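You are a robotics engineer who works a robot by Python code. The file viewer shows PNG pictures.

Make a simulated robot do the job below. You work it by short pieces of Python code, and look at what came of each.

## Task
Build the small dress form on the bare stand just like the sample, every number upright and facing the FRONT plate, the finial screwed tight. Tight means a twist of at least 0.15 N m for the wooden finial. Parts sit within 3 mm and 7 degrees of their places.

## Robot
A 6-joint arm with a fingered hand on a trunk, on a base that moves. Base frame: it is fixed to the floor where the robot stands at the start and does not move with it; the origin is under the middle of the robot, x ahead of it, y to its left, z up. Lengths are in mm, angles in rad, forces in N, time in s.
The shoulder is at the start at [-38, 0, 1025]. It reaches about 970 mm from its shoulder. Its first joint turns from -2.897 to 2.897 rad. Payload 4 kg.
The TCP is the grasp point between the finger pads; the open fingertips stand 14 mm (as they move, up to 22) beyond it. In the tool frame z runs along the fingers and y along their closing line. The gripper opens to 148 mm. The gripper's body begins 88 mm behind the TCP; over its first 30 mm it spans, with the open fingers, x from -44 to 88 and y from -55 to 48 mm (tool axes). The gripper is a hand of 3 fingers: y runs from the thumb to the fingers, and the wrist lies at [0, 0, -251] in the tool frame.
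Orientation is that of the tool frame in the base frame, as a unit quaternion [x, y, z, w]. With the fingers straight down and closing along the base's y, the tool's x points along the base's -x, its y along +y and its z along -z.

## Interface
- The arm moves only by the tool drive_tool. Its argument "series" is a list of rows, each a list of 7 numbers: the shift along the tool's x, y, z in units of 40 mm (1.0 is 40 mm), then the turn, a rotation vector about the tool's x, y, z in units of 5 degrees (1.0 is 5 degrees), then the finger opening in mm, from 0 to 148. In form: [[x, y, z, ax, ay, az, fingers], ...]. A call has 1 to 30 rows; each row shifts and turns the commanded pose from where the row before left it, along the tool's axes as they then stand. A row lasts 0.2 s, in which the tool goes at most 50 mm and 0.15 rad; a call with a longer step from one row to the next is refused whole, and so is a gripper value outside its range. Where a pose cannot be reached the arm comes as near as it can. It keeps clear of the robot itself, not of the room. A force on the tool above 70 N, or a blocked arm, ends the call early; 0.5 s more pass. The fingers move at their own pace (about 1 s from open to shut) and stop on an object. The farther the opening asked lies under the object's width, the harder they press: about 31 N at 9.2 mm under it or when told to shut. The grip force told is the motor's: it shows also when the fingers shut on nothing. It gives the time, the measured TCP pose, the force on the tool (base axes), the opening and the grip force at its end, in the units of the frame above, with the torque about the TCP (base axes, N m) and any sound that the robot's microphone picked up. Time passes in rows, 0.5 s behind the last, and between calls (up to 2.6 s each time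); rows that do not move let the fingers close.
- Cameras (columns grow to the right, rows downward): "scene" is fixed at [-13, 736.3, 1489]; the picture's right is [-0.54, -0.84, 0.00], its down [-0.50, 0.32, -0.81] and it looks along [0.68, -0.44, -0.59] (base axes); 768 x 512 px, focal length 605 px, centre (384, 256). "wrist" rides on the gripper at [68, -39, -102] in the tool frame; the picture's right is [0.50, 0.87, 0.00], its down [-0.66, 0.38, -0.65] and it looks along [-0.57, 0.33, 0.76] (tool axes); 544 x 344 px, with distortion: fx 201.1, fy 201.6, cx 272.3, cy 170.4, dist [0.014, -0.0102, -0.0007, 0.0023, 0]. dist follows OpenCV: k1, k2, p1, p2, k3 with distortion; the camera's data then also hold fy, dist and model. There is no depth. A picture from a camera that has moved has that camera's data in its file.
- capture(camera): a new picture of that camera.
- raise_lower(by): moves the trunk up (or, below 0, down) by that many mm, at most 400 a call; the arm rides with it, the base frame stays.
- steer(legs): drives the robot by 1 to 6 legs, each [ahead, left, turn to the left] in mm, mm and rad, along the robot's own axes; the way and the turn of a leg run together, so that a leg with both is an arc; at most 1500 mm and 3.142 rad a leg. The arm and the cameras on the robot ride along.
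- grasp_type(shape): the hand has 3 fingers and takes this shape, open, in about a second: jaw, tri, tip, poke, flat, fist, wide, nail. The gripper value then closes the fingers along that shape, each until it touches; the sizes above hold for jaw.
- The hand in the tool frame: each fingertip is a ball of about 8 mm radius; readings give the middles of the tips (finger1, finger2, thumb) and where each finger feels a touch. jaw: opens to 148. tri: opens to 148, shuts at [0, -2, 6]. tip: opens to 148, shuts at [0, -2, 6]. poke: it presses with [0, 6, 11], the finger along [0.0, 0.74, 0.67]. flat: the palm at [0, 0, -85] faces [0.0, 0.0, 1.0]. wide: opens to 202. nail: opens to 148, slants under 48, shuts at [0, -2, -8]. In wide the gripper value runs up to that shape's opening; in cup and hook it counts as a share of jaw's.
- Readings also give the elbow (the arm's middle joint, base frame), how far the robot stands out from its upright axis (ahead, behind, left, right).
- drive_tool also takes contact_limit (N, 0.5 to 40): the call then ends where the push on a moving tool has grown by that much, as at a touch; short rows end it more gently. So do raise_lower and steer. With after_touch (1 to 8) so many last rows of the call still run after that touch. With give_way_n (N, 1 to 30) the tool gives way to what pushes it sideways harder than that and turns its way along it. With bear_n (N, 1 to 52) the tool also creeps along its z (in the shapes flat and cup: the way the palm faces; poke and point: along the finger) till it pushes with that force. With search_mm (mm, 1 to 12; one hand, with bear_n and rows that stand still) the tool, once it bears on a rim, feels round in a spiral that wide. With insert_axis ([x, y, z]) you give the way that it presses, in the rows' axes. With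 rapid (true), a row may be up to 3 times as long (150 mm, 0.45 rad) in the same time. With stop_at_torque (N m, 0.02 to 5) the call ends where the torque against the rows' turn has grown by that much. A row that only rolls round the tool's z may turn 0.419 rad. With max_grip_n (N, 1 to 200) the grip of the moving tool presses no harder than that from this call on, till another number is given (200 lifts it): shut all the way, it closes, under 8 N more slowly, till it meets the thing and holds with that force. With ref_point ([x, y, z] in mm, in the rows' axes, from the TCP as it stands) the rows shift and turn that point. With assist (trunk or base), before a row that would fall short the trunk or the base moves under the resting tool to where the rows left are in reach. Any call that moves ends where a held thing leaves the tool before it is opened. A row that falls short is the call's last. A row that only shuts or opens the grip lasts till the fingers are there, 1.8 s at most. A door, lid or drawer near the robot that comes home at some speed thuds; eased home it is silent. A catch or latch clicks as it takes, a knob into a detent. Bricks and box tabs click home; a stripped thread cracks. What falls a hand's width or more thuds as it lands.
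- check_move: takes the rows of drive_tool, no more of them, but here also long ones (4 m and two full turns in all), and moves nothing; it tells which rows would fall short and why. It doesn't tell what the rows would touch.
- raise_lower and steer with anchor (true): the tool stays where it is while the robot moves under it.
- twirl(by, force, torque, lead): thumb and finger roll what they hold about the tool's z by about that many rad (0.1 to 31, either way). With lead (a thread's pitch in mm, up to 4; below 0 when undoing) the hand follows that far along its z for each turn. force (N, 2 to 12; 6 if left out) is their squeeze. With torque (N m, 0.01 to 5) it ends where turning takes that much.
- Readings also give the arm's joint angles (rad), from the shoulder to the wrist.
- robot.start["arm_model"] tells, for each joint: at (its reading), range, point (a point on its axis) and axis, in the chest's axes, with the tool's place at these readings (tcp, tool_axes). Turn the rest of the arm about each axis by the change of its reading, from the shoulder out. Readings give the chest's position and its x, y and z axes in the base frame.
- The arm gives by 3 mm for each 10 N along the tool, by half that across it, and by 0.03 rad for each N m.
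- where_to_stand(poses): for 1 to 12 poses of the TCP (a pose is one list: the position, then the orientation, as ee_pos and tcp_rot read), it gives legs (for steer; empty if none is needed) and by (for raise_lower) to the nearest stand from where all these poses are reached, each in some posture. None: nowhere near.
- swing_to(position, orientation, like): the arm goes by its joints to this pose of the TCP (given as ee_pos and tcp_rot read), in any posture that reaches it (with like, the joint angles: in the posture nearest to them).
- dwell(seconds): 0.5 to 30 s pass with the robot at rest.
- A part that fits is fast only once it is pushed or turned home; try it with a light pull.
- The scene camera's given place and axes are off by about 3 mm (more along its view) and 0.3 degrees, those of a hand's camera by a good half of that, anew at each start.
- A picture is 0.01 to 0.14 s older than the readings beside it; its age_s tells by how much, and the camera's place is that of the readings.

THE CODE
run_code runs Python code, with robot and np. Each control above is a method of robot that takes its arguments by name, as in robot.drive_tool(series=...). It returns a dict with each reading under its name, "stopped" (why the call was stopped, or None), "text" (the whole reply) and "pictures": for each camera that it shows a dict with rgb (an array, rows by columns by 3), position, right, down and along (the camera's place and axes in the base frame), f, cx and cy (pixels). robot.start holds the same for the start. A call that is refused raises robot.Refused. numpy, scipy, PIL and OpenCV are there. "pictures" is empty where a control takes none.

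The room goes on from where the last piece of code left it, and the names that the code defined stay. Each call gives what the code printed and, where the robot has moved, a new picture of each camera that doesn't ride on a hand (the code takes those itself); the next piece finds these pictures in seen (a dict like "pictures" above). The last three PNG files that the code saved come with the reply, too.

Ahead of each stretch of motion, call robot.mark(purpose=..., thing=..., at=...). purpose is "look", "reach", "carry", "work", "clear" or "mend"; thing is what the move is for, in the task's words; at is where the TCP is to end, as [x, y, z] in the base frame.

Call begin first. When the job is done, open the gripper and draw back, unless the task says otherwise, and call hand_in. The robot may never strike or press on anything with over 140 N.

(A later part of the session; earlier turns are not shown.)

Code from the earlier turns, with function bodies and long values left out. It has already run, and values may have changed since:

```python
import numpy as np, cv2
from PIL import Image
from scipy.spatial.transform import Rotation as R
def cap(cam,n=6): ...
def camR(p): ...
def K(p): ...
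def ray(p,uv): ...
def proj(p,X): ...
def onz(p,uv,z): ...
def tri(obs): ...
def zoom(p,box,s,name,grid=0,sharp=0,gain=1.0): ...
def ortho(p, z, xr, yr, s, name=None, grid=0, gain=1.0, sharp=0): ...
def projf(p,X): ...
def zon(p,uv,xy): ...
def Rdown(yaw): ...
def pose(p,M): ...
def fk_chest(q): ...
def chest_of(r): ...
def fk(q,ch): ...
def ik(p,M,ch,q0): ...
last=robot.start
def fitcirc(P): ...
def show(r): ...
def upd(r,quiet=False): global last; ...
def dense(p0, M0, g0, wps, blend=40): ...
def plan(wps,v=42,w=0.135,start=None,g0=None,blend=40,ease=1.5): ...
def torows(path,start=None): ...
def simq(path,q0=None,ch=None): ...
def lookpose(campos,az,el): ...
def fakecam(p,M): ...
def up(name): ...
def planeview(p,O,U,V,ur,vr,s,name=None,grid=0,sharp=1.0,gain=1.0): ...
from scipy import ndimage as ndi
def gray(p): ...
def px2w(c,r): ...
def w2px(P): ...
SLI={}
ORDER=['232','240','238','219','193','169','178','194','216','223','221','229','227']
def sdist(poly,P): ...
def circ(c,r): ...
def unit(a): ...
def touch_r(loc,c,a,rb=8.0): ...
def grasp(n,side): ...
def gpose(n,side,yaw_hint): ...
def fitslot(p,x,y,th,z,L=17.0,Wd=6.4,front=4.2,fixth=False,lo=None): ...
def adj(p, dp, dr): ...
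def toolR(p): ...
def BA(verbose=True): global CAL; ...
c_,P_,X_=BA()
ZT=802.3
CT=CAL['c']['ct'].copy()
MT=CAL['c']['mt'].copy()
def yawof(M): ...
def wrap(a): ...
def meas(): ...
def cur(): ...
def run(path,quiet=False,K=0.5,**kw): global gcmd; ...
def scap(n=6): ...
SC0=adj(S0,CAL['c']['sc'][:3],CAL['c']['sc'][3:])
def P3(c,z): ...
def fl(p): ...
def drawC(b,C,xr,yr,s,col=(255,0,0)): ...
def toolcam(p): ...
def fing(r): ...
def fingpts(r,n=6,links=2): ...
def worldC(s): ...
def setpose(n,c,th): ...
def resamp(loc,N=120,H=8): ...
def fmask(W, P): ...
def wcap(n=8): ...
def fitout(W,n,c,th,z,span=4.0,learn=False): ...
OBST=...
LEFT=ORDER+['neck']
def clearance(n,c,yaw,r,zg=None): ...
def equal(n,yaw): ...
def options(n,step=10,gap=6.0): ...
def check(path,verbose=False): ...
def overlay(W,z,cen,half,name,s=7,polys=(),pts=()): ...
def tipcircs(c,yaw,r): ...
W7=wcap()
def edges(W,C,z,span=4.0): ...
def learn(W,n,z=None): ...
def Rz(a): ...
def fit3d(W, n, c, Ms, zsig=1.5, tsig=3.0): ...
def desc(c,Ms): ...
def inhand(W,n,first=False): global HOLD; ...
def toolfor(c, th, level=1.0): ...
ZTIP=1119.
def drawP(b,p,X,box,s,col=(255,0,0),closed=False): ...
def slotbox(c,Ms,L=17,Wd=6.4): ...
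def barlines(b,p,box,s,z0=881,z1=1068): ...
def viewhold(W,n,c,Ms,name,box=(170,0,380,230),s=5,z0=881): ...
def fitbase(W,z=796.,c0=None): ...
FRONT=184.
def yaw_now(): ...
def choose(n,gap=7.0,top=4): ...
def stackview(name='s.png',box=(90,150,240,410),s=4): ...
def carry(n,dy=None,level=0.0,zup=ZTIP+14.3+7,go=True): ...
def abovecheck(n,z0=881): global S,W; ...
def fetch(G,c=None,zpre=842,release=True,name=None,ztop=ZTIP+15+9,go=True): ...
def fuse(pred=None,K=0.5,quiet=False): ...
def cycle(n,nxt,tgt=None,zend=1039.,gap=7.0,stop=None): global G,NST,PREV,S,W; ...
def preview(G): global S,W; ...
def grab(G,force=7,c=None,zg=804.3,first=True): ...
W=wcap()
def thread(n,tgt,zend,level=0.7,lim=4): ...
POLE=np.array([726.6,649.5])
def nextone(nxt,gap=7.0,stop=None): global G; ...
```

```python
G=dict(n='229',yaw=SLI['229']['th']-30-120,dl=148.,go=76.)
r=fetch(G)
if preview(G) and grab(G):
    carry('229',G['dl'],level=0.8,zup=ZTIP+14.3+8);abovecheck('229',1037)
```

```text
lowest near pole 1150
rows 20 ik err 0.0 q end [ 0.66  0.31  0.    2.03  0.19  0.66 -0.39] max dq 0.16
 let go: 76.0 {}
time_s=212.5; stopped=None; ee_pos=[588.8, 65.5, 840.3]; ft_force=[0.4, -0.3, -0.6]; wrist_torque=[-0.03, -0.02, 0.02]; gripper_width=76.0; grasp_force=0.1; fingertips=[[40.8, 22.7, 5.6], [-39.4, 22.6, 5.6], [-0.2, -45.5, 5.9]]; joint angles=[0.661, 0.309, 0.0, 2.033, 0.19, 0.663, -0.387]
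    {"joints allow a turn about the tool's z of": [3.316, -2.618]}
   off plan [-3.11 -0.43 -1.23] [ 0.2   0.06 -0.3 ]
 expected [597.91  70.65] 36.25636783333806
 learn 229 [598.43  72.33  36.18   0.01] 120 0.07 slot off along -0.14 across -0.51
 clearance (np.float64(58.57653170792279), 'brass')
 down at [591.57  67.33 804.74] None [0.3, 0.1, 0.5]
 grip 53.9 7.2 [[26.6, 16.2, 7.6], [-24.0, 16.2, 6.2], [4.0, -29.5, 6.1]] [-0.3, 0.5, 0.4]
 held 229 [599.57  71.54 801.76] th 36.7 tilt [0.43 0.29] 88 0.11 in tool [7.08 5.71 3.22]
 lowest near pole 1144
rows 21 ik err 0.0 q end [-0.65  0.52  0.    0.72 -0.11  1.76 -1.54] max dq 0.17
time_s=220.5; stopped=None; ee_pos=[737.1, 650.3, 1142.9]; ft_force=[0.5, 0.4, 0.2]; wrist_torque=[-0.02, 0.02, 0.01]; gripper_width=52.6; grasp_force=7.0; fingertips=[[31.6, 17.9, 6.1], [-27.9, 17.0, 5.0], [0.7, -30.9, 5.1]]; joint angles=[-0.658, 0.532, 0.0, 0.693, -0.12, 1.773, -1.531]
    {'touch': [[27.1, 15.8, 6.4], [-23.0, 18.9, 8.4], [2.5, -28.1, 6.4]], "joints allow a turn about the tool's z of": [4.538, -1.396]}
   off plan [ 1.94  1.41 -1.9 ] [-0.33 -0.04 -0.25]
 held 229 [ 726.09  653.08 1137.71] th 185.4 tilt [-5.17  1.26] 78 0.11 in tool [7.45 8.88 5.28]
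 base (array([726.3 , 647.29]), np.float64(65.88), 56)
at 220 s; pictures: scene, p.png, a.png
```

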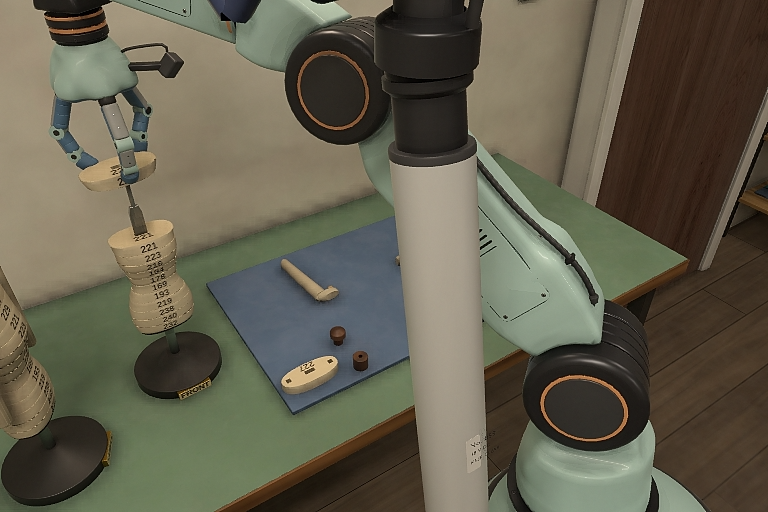

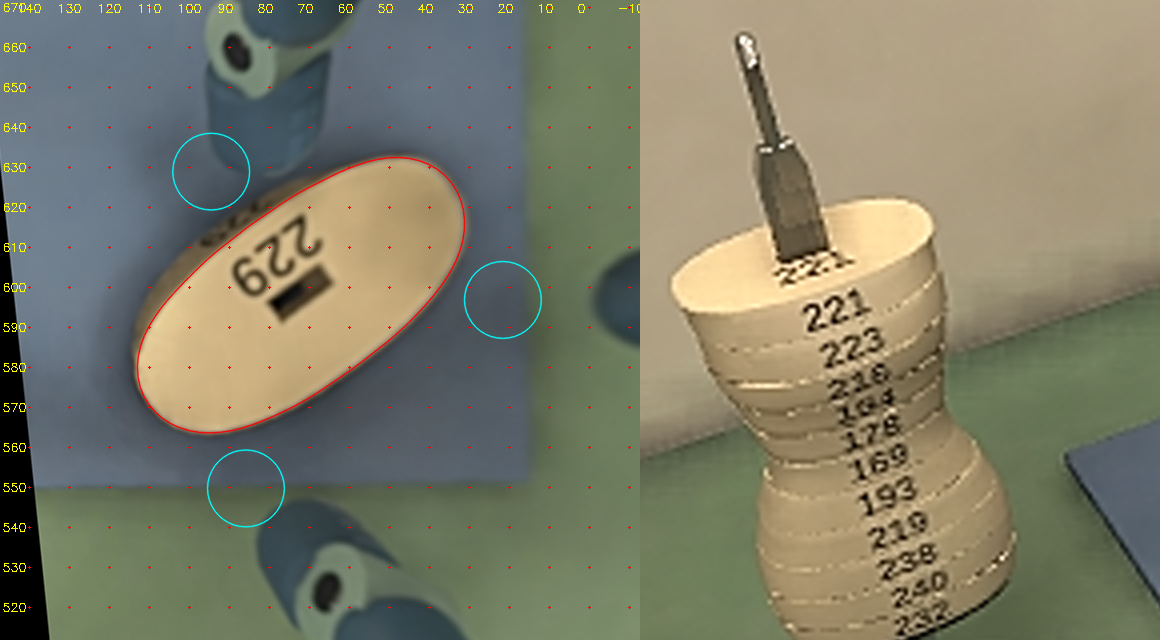

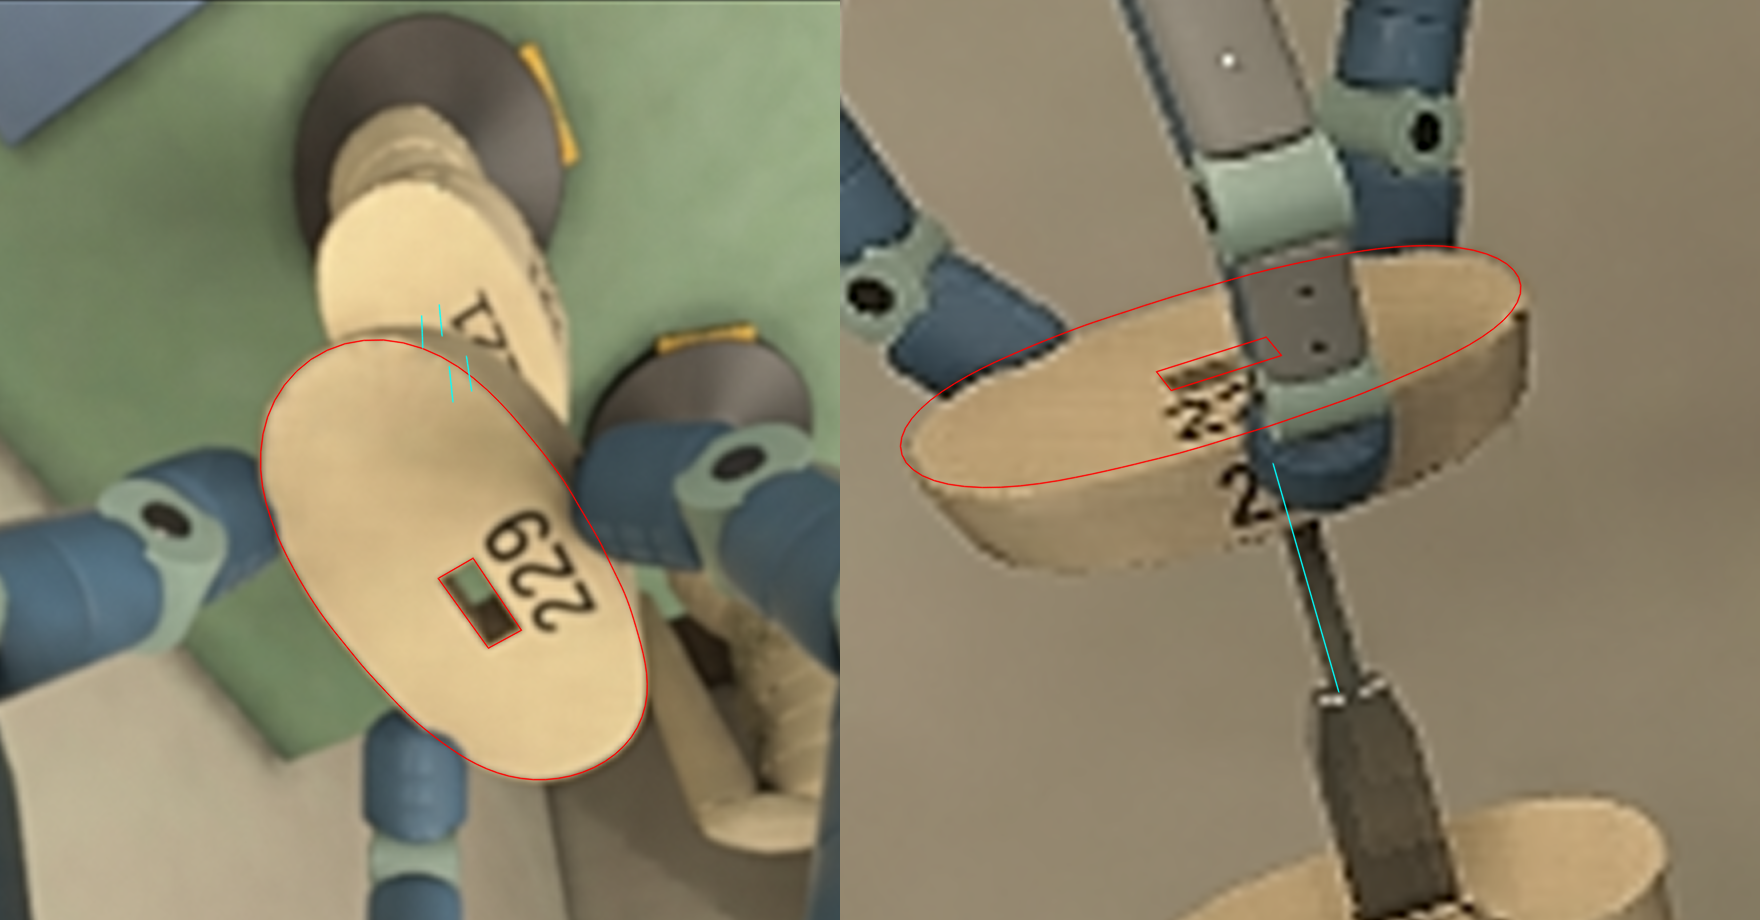

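```python
cycle('229',None,(726.7,649.2),zend=1055.5)
if '229' not in LEFT:
    G=dict(n='227',yaw=SLI['227']['th']-30,dl=-178.,go=70.)
    r=fetch(G,zpre=845);preview(G)
    c,rr,cs=equal('227',G['yaw']);print(clearance('227',c,G['yaw'],43))
    overlay(W,ZT,c,70,'a.png',s=7,polys=[SLI['227']['C'],OBST['cyl'][0],OBST['fin'][0]],pts=tipcircs(c,G['yaw'],43))
```

```text
threaded to [ 738.25  645.81 1055.44] [0.3, -0.7, 0.8] 52.8
 held 229 [ 727.   649.3 1050.7] th 184.2 tilt [-1.11 -0.55] 73 0.21 in tool [7.33 8.61 5.78]
 lowest near pole 1150
rows 14 ik err 0.0 q end [-0.46  0.17  0.    2.23 -0.15  0.58 -0.5 ] max dq 0.26
 let go: 70.3 {}
time_s=229.2; stopped=None; ee_pos=[581.6, 486.0, 844.0]; ft_force=[0.7, 0.1, -0.3]; wrist_torque=[0.0, -0.03, -0.01]; gripper_width=70.6; grasp_force=0.0; fingertips=[[37.6, 21.2, 5.9], [-36.9, 21.3, 6.9], [-0.5, -43.2, 5.2]]; joint angles=[-0.463, 0.175, 0.0, 2.222, -0.152, 0.585, -0.499]
    {"joints allow a turn about the tool's z of": [3.491, -2.443]}
   off plan [ 1.01 -1.3  -0.92] [-0.06  0.26 -0.03]
 expected [589.46 488.19] 1.6836467835376747
 learn 227 [586.17 486.59   1.76   0.03] 83 0.07 slot off along -0.35 across 0.28
(np.float64(9.861232721736071), 'cyl')
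at 229 s; pictures: scene, p.png, a.png
```

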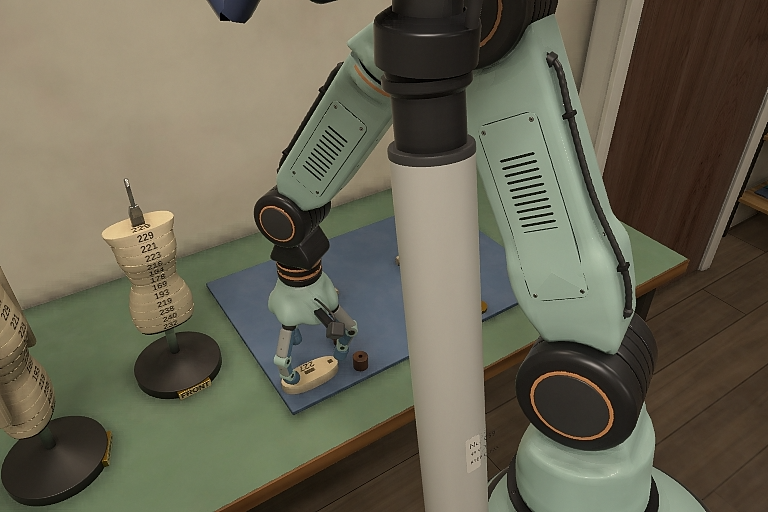

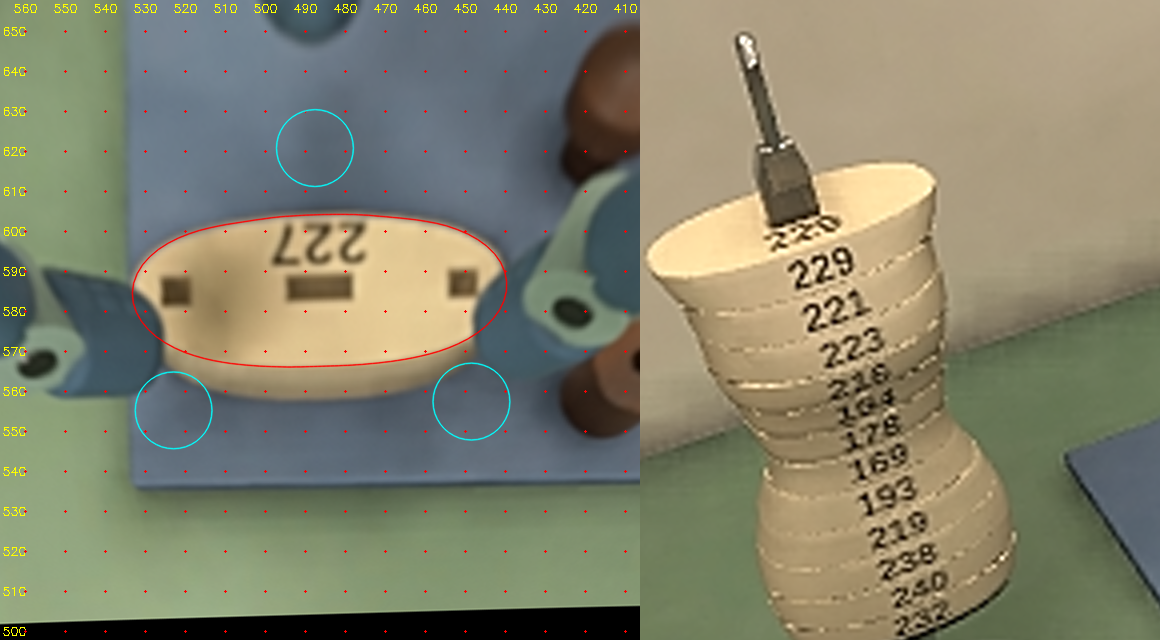

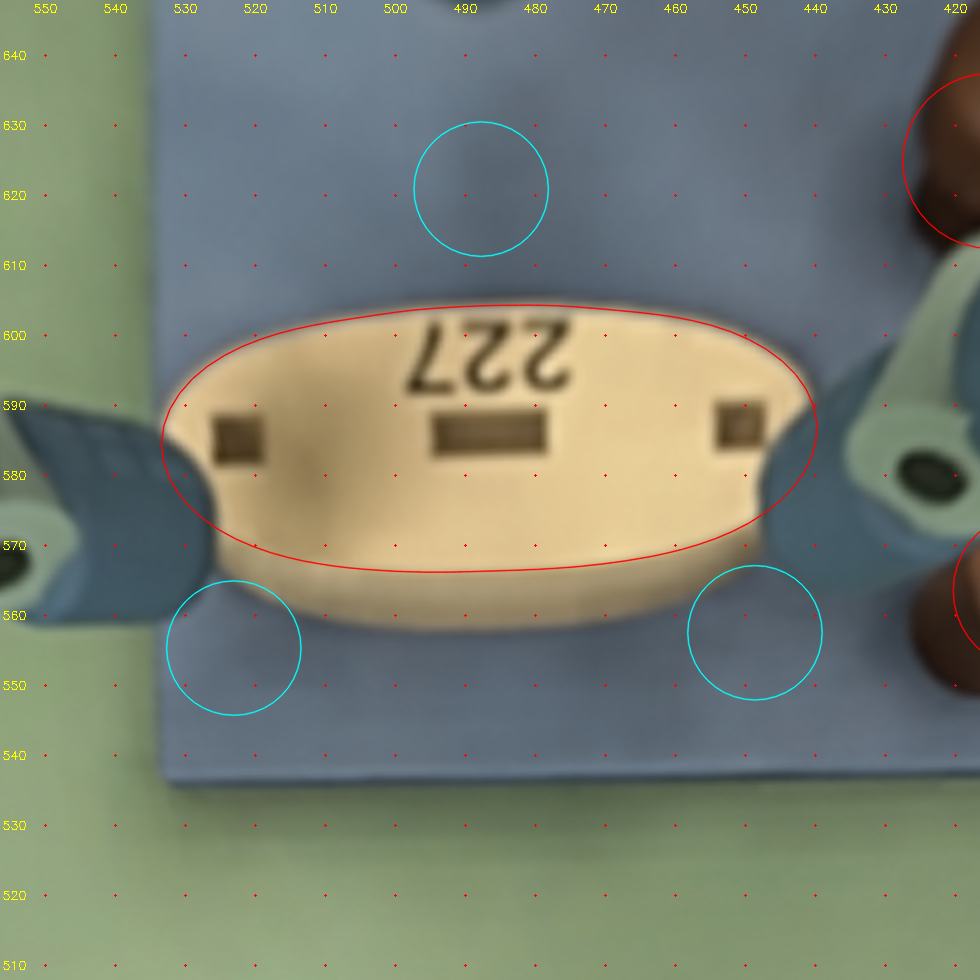

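```python
if grab(G,force=4.5,c=c+[-0.8,0],zg=803.8):
    carry('227',G['dl'],level=0.8,zup=ZTIP+14.3+11);abovecheck('227',1051)
```

```text
clearance (np.float64(10.177963904383398), 'cyl')
time_s=231.7; stopped=stopped in row 5: the force on the tool changed by as much as was asked; the commanded pose now lies on the row's line, as far along as the tool got; ee_pos=[575.4, 488.5, 805.3]; ft_force=[-0.1, 0.3, -0.4]; wrist_torque=[0.01, -0.02, 0.0]; gripper_width=70.6; grasp_force=0.0; fingertips=[[37.6, 21.2, 5.9], [-36.9, 21.3, 6.9], [-0.5, -43.2, 5.2]]; joint angles=[-0.463, 0.26, 0.0, 2.26, -0.194, 0.454, -0.452]
    {"joints allow a turn about the tool's z of": [3.491, -2.443], 'stopped in row 5': "the force on the tool changed by as much as was asked; the commanded pose now lies on the row's line, as far along as the tool got"}
 down at [576.12 487.93 804.76] None [-0.1, 0.3, -0.4]
 grip 49.0 4.5 [[21.5, 16.0, 6.7], [-24.3, 13.7, 6.8], [-5.1, -27.4, 6.6]] [-0.3, 0.6, 1.2]
 held 227 [584.31 487.37 802.07] th 2.4 tilt [-0.28  0.25] 75 0.08 in tool [-7.49  3.39  2.78]
 lowest near pole 1147
rows 25 ik err 0.0 q end [-0.66  0.51  0.    0.72 -0.12  1.76  2.66] max dq 0.21
time_s=239.0; stopped=None; ee_pos=[733.5, 648.3, 1147.9]; ft_force=[0.6, 0.2, -1.0]; wrist_torque=[-0.02, 0.01, -0.02]; gripper_width=48.7; grasp_force=4.4; fingertips=[[25.6, 15.1, 5.2], [-28.4, 16.4, 6.5], [0.1, -30.9, 6.1]]; joint angles=[-0.665, 0.515, 0.0, 0.709, -0.127, 1.768, 2.662]
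    {'touch': [[20.5, 17.7, 6.5], [-25.0, 13.3, 6.6], [-4.8, -26.9, 6.8]], "joints allow a turn about the tool's z of": [0.349, -5.585]}
   off plan [-1.47 -0.22  1.07] [-0.26 -0.19  0.07]
 held 227 [ 725.14  649.01 1145.03] th 182.6 tilt [-0.73 -0.04] 72 0.09 in tool [-7.62  3.79  2.88]
 base (array([728.53, 650.05]), np.float64(65.48), 102)
at 239 s; pictures: scene, a.png
```

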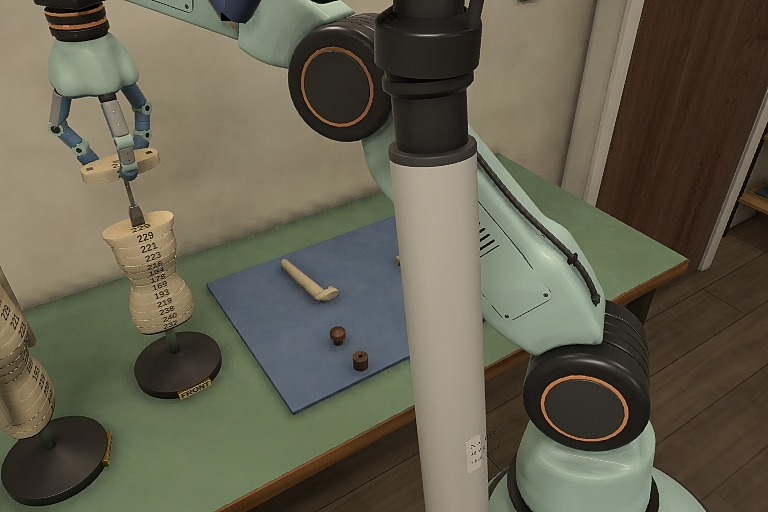

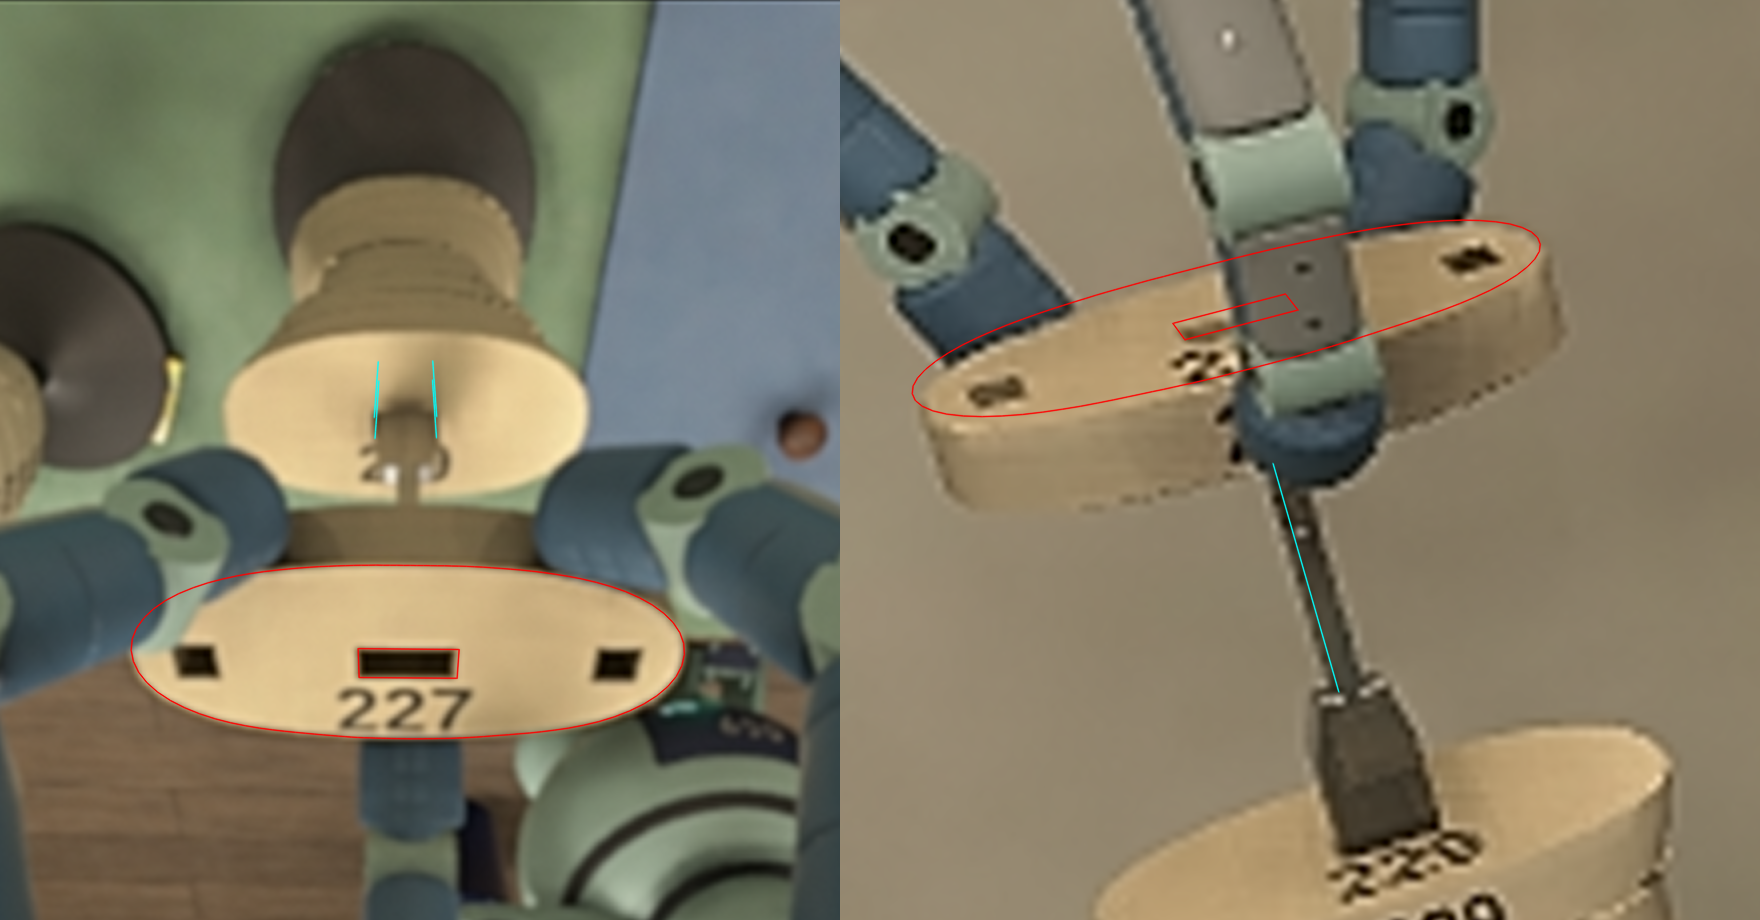

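```python
W['tips']=np.array(last['fingertips'])
for z in (1049.7,1050.7,1051.7): print(z,fitout(W,'229',POLE,FRONT,z,span=3))
print(fit3d(W,'229',P3(POLE,1050.7),Rz(FRONT),zsig=1.0,tsig=0.3)[0])
S=scap(8)
for z in (1049.7,1050.7,1051.7): print('scene',z,fitout(S,'229',POLE,FRONT,z,span=4))
```

```text
1049.7 (array([726.81, 649.56, 184.16,   0.23]), 99, 0.10433272874249219)
1050.7 (array([727.23, 649.63, 184.2 ,   0.08]), 99, 0.11234590613486328)
1051.7 (array([727.65, 649.68, 184.21,  -0.06]), 99, 0.1262442085869358)
[ 727.37  649.59 1051.01]
scene 1049.7 (array([724.68, 648.7 , 183.79,  -0.31]), 82, 0.3450789213391142)
scene 1050.7 (array([723.  , 648.9 , 183.76,  -0.39]), 82, 0.3245708035290698)
scene 1051.7 (array([721.33, 649.1 , 183.8 ,  -0.44]), 82, 0.3124032537928393)
at 239 s; pictures: none, as the robot has not moved
```

```python
cycle('227',None,(727.1,649.6),zend=1066.5)
show(last)
W227=W;c,Ms=inhand(W,'227');viewhold(W,'227',c,Ms,'a.png',box=(150,0,400,300),s=4)
```

```text
time_s=243.3; stopped=stopped in row 11: the force on the tool changed by as much as was asked; the commanded pose now lies on the row's line, as far along as the tool got; ee_pos=[736.3, 651.2, 1067.2]; ft_force=[-0.1, -0.3, 1.1]; wrist_torque=[0.02, 0.02, 0.01]; gripper_width=46.5; grasp_force=4.1; fingertips=[[25.2, 13.4, 5.1], [-28.1, 16.8, 5.6], [0.2, -29.8, 5.2]]; joint angles=[-0.646, 0.48, 0.0, 1.007, -0.119, 1.517, 2.649]
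    {'touch': [[21.4, 16.6, 9.8], [-24.4, 14.7, 7.5], [-3.9, -25.8, 6.8]], "joints allow a turn about the tool's z of": [0.349, -5.585], 'stopped in row 11': "the force on the tool changed by as much as was asked; the commanded pose now lies on the row's line, as far along as the tool got"}
 threaded to [ 736.35  651.5  1067.08] [-0.1, -0.3, 1.1] 46.5
 held 227 [ 727.55  649.95 1064.18] th 183.8 tilt [ 0.65 -0.25] 68 0.1 in tool [-7.3   5.09  3.01]
time_s=243.3; stopped=stopped in row 11: the force on the tool changed by as much as was asked; the commanded pose now lies on the row's line, as far along as the tool got; ee_pos=[736.3, 651.2, 1067.2]; ft_force=[-0.1, -0.3, 1.1]; wrist_torque=[0.02, 0.02, 0.01]; gripper_width=46.5; grasp_force=4.1; fingertips=[[25.2, 13.4, 5.1], [-28.1, 16.8, 5.6], [0.2, -29.8, 5.2]]; joint angles=[-0.646, 0.48, 0.0, 1.007, -0.119, 1.517, 2.649]
    {'touch': [[21.4, 16.6, 9.8], [-24.4, 14.7, 7.5], [-3.9, -25.8, 6.8]], "joints allow a turn about the tool's z of": [0.349, -5.585], 'stopped in row 11': "the force on the tool changed by as much as was asked; the commanded pose now lies on the row's line, as far along as the tool got"}
 held 227 [ 727.54  649.8  1064.16] th 183.5 tilt [ 0.7  -0.62] 68 0.1 in tool [-7.25  5.23  3.03]
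at 243 s; pictures: scene, a.png
```

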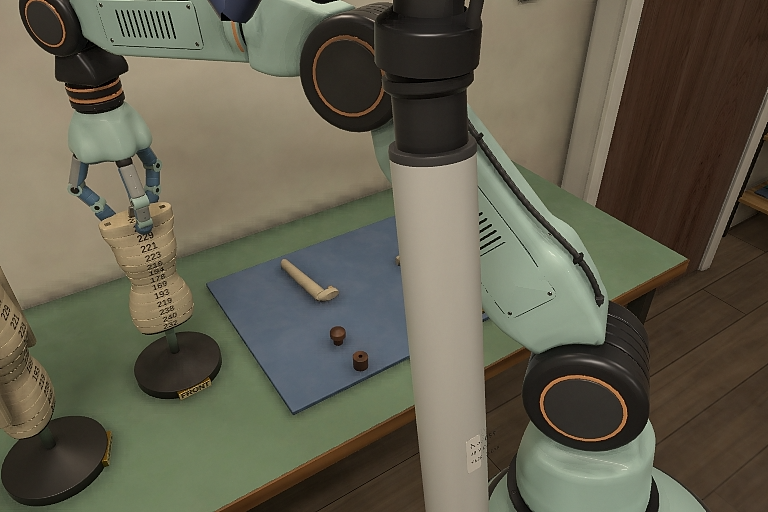

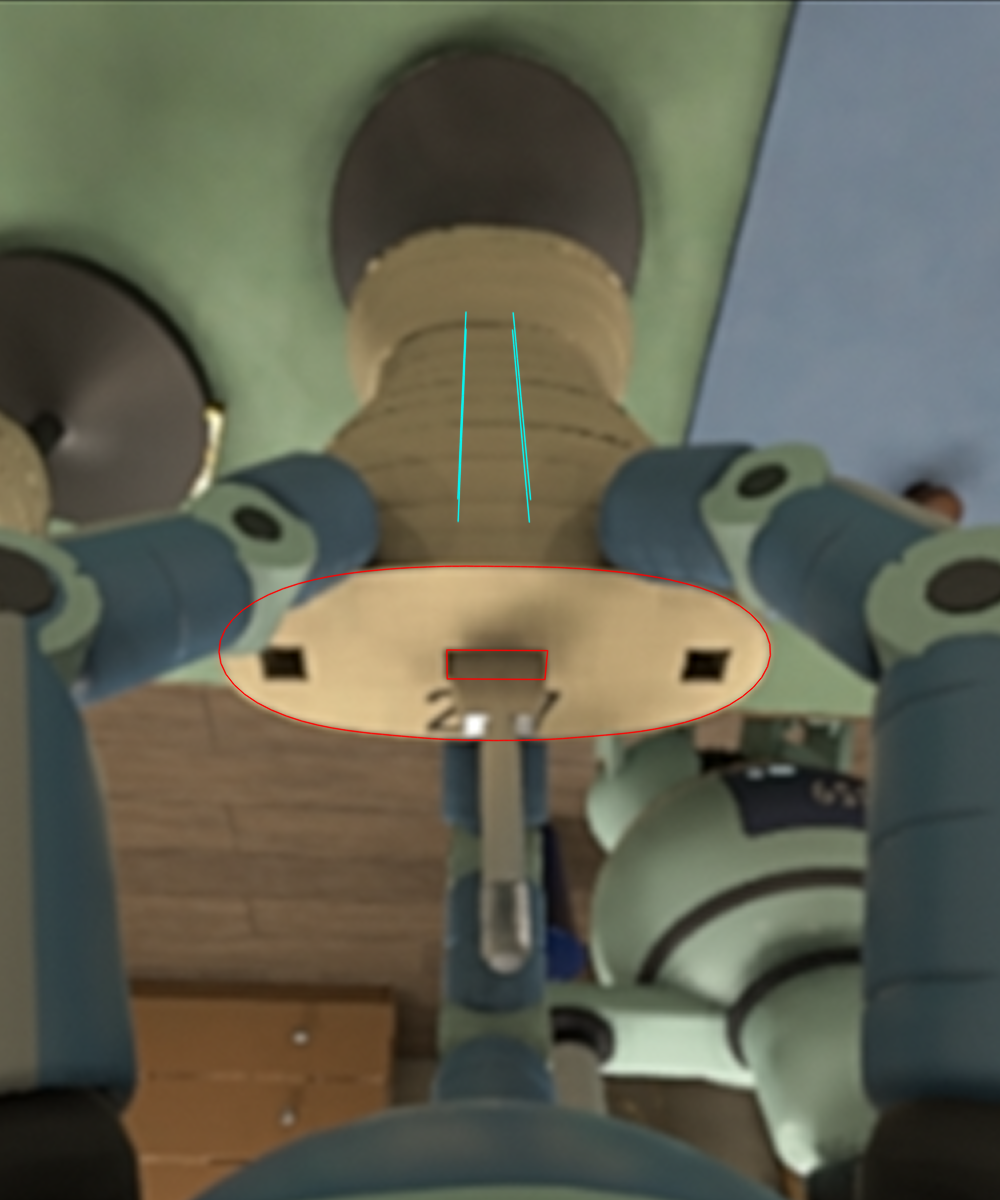

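```python
POLE=np.array([727.0,649.6]);ZS=1064.3;TH=(ZS-881)/13
fF=np.r_[unit(FRONT),0];uR=np.r_[unit(FRONT+90),0];UP=np.array([0,0,1.])
SOCK={'R':P3(POLE,ZS)+35.8*uR,'L':P3(POLE,ZS)-35.8*uR}
# torso surface as a point cloud
rings=[SLI['232']['loc']*0.92]+[SLI[n]['loc'] for n in ORDER];cl=[]
for k in range(13):
    for t in np.linspace(0,1,8):
        L=rings[k]*(1-t)+rings[k+1]*t;cl.append(np.c_[worldC(dict(c=POLE,th=FRONT,loc=L)),np.full(120,881+TH*(k+t))])
TORSO=np.vstack(cl)
from scipy.spatial import cKDTree
KD=cKDTree(TORSO)
def tdist(P):
    d,i=KD.query(P);ins=np.linalg.norm(P[:,:2]-POLE,axis=1)<np.linalg.norm(TORSO[i,:2]-POLE,axis=1);return np.where(ins&(P[:,2]<ZS),-d,d)
def handpts(p,M,rs):
    out=[]
    for a,r in zip((30,150,270),rs):
        fp=fingpts(r,7,3);out.append(np.c_[fp[:,:1]*unit(a),fp[:,1]])
    return p+np.vstack(out)@M.T
# arm frame: origin at the peg's root, X outward, Z up, Y = Z x X
def armframe(side,abd=0,lift=0,yaw=0,pitch=0):
    X=uR if side=='R' else -uR;A=np.array([X,np.cross(UP,X),UP]).T
    A=A@R.from_euler('zyx',[yaw,-abd,pitch],degrees=True).as_matrix()
    return SOCK[side]+[0,0,lift]+np.array([0,0,-10.])-A@np.array([0,0,-10.]),A
def shaftc(w): return 26.2+3.5*(-w/131),11-3.7*(-w/131)
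def sidegrip(w,tilt=4,r=21.0):
    # tool pose in the arm frame: z along +Y, finger 2 on the inner side
    f2=np.array([-1.,0,0]);z=np.array([0,1.,0]);s=np.cross(z,f2)
    Tw=np.array([f2,s,z]).T;Tt=np.array([np.r_[unit(150),0],np.r_[unit(240),0],[0,0,1]]).T
    M=R.from_euler('z',tilt,degrees=True).as_matrix()@Tw@Tt.T
    uc,rad=shaftc(w);return np.array([uc,0,w])-M[:,2]*7.5-M@np.r_[unit(150),0]*(r/4),M
for w in (-90,-100,-108):
    for abd in (0,4,6,8):
        s=''
        for tilt in (0,5):
            for lift,r in ((12,20),(2,20),(2,27)):
                o,A=armframe('R',abd,lift);g,Mg=sidegrip(w,tilt);s+=' %5.1f'%(tdist(handpts(o+A@g,A@Mg,[r]*3)).min()-9.3)
            s+=' |'
        print(w,abd,s)
o,A=armframe('R',6,2);g,Mg=sidegrip(-100,5);pR,MR=o+A@g,A@Mg;print(pR,MR,'wrist',pR-251*MR[:,2])
ch=chest_of(last);sols=[]
for q4 in (-2.4,0.7,2.4):
    for q5 in (-1.3,1.3):
        for q6 in (-2,0,2):
            q,e=ik(pR,MR,ch,[-0.7,0.2,0,2.2,q4,q5,q6])
            if e<0.1 and not any(np.abs(q-s).max()<0.05 for s in sols): sols.append(q);print(q)
print('pick 1',ik(P3((842,402),805),Rdown(-124),ch,[-.1,.6,0,1.3,0,1,.7]),'pick 2',ik(P3((745,190),805),Rdown(-28),ch,[.2,.4,0,1.8,0,.8,-1.3]))
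```

```text
-90 0   -7.1  -4.9 -10.1 |  -4.7  -2.2  -6.3 |
-90 4   -2.7  -0.2  -5.4 |  -0.1   2.3  -2.3 |
-90 6   -0.2   2.2  -3.1 |   2.1   4.6  -0.2 |
-90 8    2.1   4.6  -0.9 |   4.4   6.9   2.0 |
-100 0   -4.7  -2.8  -7.3 |  -2.0  -0.2  -4.3 |
-100 4    0.6   2.4  -2.9 |   3.1   4.9   0.3 |
-100 6    3.3   5.1  -0.4 |   5.7   7.5   2.7 |
-100 8    6.1   7.9   2.3 |   8.3  10.2   5.2 |
-108 0   -3.0  -2.9  -7.5 |  -0.4  -0.2  -4.4 |
-108 4    2.7   3.0  -2.6 |   5.2   5.5   0.6 |
-108 6    5.7   6.1   0.3 |   8.1   8.5   3.4 |
-108 8    8.7   9.2   3.3 |  11.0  11.6   6.2 |
[725.57 569.53 970.43] [[ 0.14 -0.07  0.99]
 [-0.9   0.4   0.16]
 [-0.41 -0.91 -0.01]] wrist [477.65 530.39 972.71]
[-0.69  0.46  0.    2.44  0.52 -1.54 -2.88]
[-0.69  0.46  0.    2.44 -2.62  1.54  0.27]
pick 1 (array([-0.13,  0.69,  0.  ,  1.34, -0.03,  0.92,  0.74]), np.float64(1.818013395253369e-11)) pick 2 (array([ 0.27,  0.51,  0.  ,  1.72,  0.07,  0.73, -1.4 ]), np.float64(1.7884956559870018e-13))
at 243 s; pictures: none, as the robot has not moved
```

```python
# arm 1 on the mat: origin at the peg's root
def matframe(o,dirdeg):
    d=np.r_[unit(dirdeg),0];Z=-d;Y=np.array([0,0,-1.]);X=np.cross(Y,Z);return np.array(o,float),np.array([X,Y,Z]).T
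A1=matframe((742,362,800),4.0)
g,Mg=sidegrip(-101,0,r=30);pp=A1[0]+A1[1]@g;print(pp,yawof(A1[1]@Mg))
G=dict(n='arm1',yaw=-116.,go=48.)
G['yaw']=yawof(A1[1]@Mg)
r=fetch(G,c=pp[:2],zpre=845,name='first arm')
WA=wcap(12);zoom(WA,(0,0,544,344),3,'a.png',sharp=1.0);ortho(WA,799,(715,890),(340,430),8,'b.png',grid=10,sharp=0.8)
S=scap();zoom(S,(80,165,230,345),5,'s.png',gain=1.15);0
```

```text
[840.21 405.36 807.5 ] -116.0
 lowest near pole 1150
rows 16 ik err 0.0 q end [-0.14  0.63  0.    1.33 -0.03  0.99  0.6 ] max dq 0.18
 let go: 65.6 {}
time_s=248.1; stopped=None; ee_pos=[838.1, 404.7, 841.9]; ft_force=[-1.0, -0.5, 0.4]; wrist_torque=[0.02, -0.01, 0.0]; gripper_width=47.3; grasp_force=0.0; fingertips=[[27.9, 16.0, 6.0], [-27.0, 16.1, 5.9], [-0.3, -32.0, 5.9]]; joint angles=[-0.136, 0.635, 0.0, 1.337, -0.021, 0.988, 0.597]
    {"joints allow a turn about the tool's z of": [2.269, -3.491]}
   off plan [-2.39 -0.29 -3.07] [ 0.48  0.23 -0.16]
at 248 s; pictures: scene, a.png, b.png, s.png
```

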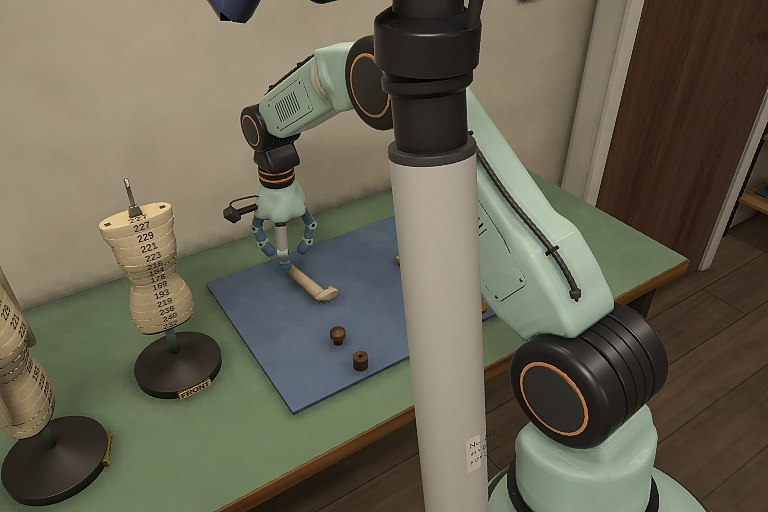

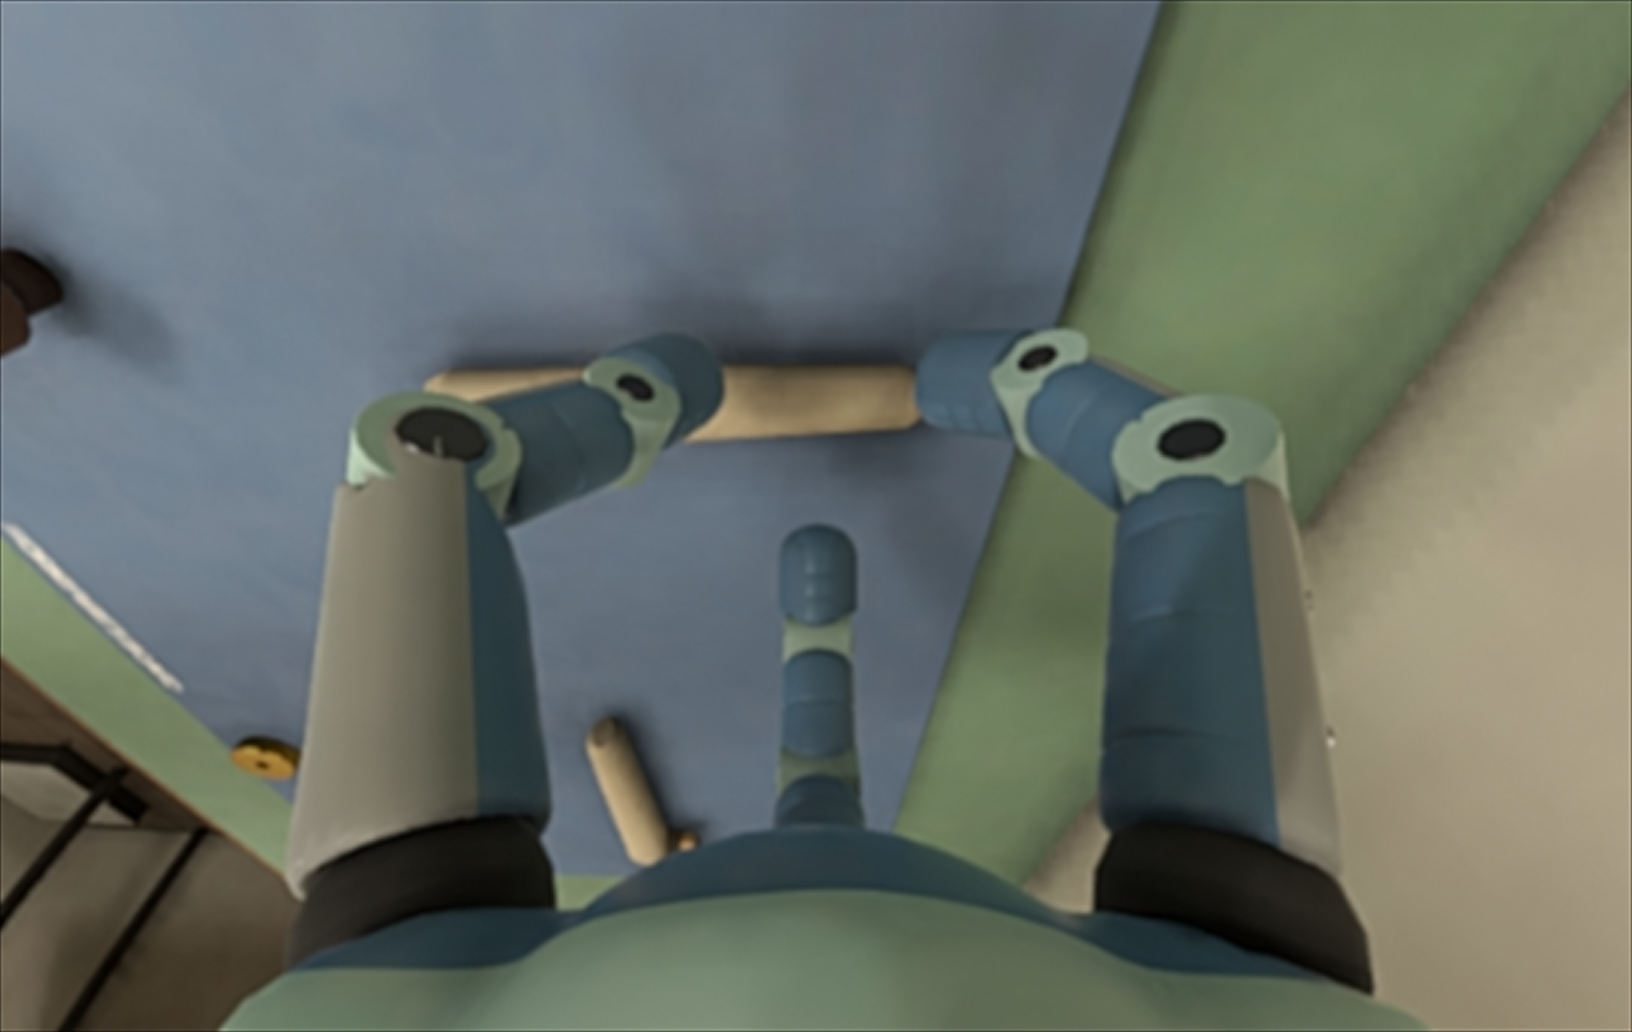

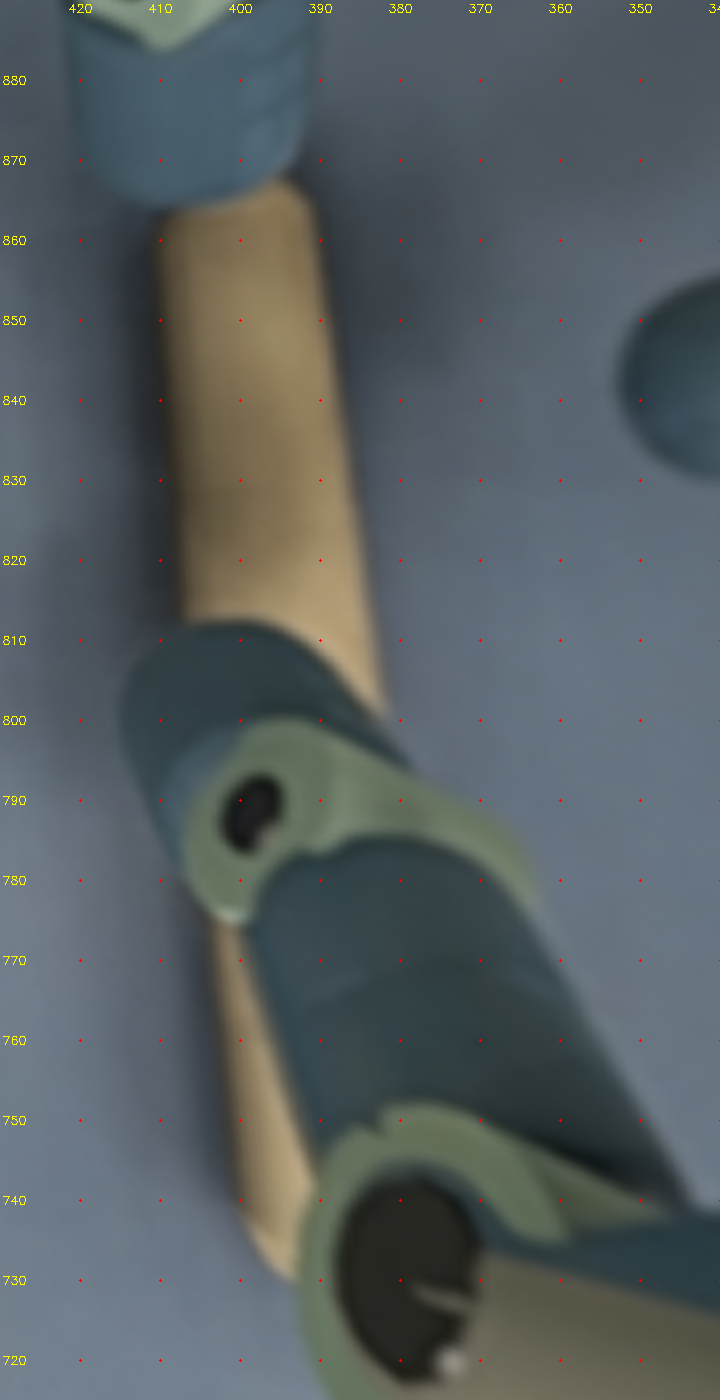

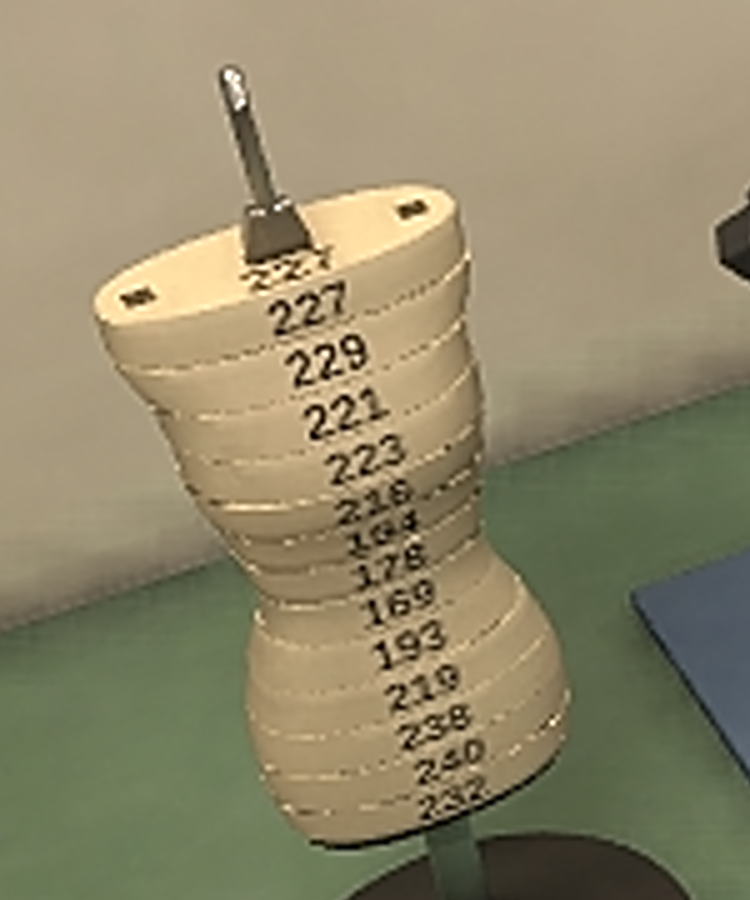

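```python
from scipy.spatial import ConvexHull
tt=np.linspace(0,2*np.pi,48,endpoint=False)
def ring(u,w,a,b): return np.c_[u+a*np.cos(tt),b*np.sin(tt),np.full(48,w)]
AP=dict(u0=26.2,a0=11,b0=12.5,u1=29.5,a1=7.3,b1=8.5,L=125,Le=130,ke=0.6,uc=15,ac=22,bc=12.5,h=8,ut=9.5,at=16,bt=11,s=6,l=11)
def armparts(P=None):
    P=P or AP
    sh=np.vstack([ring(P['u0'],0,P['a0'],P['b0']),ring(P['u1'],-P['L'],P['a1'],P['b1']),ring(P['u1'],-P['Le'],P['a1']*P['ke'],P['b1']*P['ke'])])
    cap_=np.vstack([ring(P['uc'],0,P['ac'],P['bc']),ring(P['ut'],P['h'],P['at'],P['bt'])])
    s=P['s']/2;peg=np.array([[x,y,z] for x in(-s,s) for y in(-s,s) for z in(0,-P['l'])])
    return [sh,cap_,peg]
def silh(p,o,A,parts,step=1.5):
    # silhouette samples: part, two vertex indices, weight, image point, outward normal
    UV=[projf(p,o+q@A.T) for q in parts];H=[ConvexHull(u).vertices for u in UV];out=[]
    for k,(u,h) in enumerate(zip(UV,H)):
        acc=0
        for i,j in zip(h,np.roll(h,-1)):
            d=u[j]-u[i];L=np.linalg.norm(d)
            while acc<L:
                t=acc/L;x=u[i]+t*d;acc+=step
                if all(cv2.pointPolygonTest(UV[m][H[m]].astype(np.float32),(float(x[0]),float(x[1])),True)<-1.0 for m in range(len(parts)) if m!=k): out.append((k,i,j,t,x,np.array([d[1],-d[0]])/L))
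            acc-=L
    return out
def spts(sm,parts): return np.array([parts[k][i]*(1-t)+parts[k][j]*t for k,i,j,t,x,n in sm])
def sedge(p,sm,o,A,parts,span=3,mode='rb',thr=1.0):
    X=np.array([s[4] for s in sm]);N=np.array([s[5] for s in sm]);s=np.arange(-span-1,span+1.01,0.2)
    uv=(X[:,None]+N[:,None]*s[None,:,None]).astype(np.float32);I=cv2.remap(p['rgb'].astype(np.float32),uv[...,0],uv[...,1],cv2.INTER_CUBIC)
    if mode=='rb': g=-ndi.gaussian_filter1d((I[...,0]-I[...,2])/(I.sum(-1)+60)*400,2,axis=1,order=1)
    else: g=np.linalg.norm(ndi.gaussian_filter1d(I,2,axis=1,order=1),axis=-1)
    g=g[:,5:-5];k=g.argmax(1);ok=(k>0)&(k<g.shape[1]-1)&(g.max(1)>thr)
    if 'tips' in p: ok&=~fmask(p,o+spts(sm,parts)@A.T)
    return X+N*s[5:-5][k][:,None],N,ok
def drawarm(b,p,o,A,box,s,col=(255,0,0),parts=None):
    for q in parts or armparts():
        u=projf(p,o+q@A.T);u=(u[ConvexHull(u).vertices]-box[:2]+0.5)*s-0.5;cv2.polylines(b,[np.round(u*8).astype(np.int32)],True,col,1,cv2.LINE_AA,3)
def armview(p,o,A,size=600,m=8,name=None,sel=None,gain=1.0):
    q=np.vstack(armparts());q=q if sel is None else q[q[:,2]>sel];u=projf(p,o+q@A.T);c=(u.min(0)+u.max(0))/2;h=int(np.ptp(u,axis=0).max()/2+m);c=c.astype(int)
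    box=np.r_[c-h,c+h];s=size/(2*h);b=zoom(p,box,s,None,sharp=0.5,gain=gain);drawarm(b,p,o,A,box,s);b=cv2.resize(b,(size,size))
    if name: Image.fromarray(b).save(name)
    return b
def addtips(k,tips):
    p=P_[k];p['M']=toolR(p);p['tcp']=p['position']-p['M']@(CT+MT[:3]);p['tips']=np.array(tips,float);return p
op=[[71.3,40.2,6.2],[-70.7,41.3,6.1],[-.4,-82.7,6.6]]
w0,w1,w2,w3=addtips('W0',op),addtips('W1',op),addtips('W2',op),addtips('W3',[[41.3,24.7,5.9],[-41.8,23.6,6.3],[-.2,-48.7,5.8]])
A2=matframe((779,91,800),93.0)
def sampleframe(sg,c=(643.5,841.5),a=340.):
    X=sg*np.r_[unit(a),0];return P3(c,ZS)+35.8*X,np.array([X,np.cross(UP,X),UP]).T
POSE={'a1':A1,'a2':A2,'sL':sampleframe(1),'sR':sampleframe(-1)}
VIEWS=[(SC0,'a1','rb'),(w1,'a1','rb'),(w3,'a1','rb'),(WA,'a1','rb'),(SC0,'a2','rb'),(w0,'a2','rb'),(W7,'a1','rb'),(w2,'sR','g')]
Image.fromarray(np.vstack([np.hstack([armview(p,*POSE[k],420) for p,k,m in VIEWS[i:i+4]]) for i in (0,4)])).save('a.png')
```

```text
at 248 s; pictures: a.png
```

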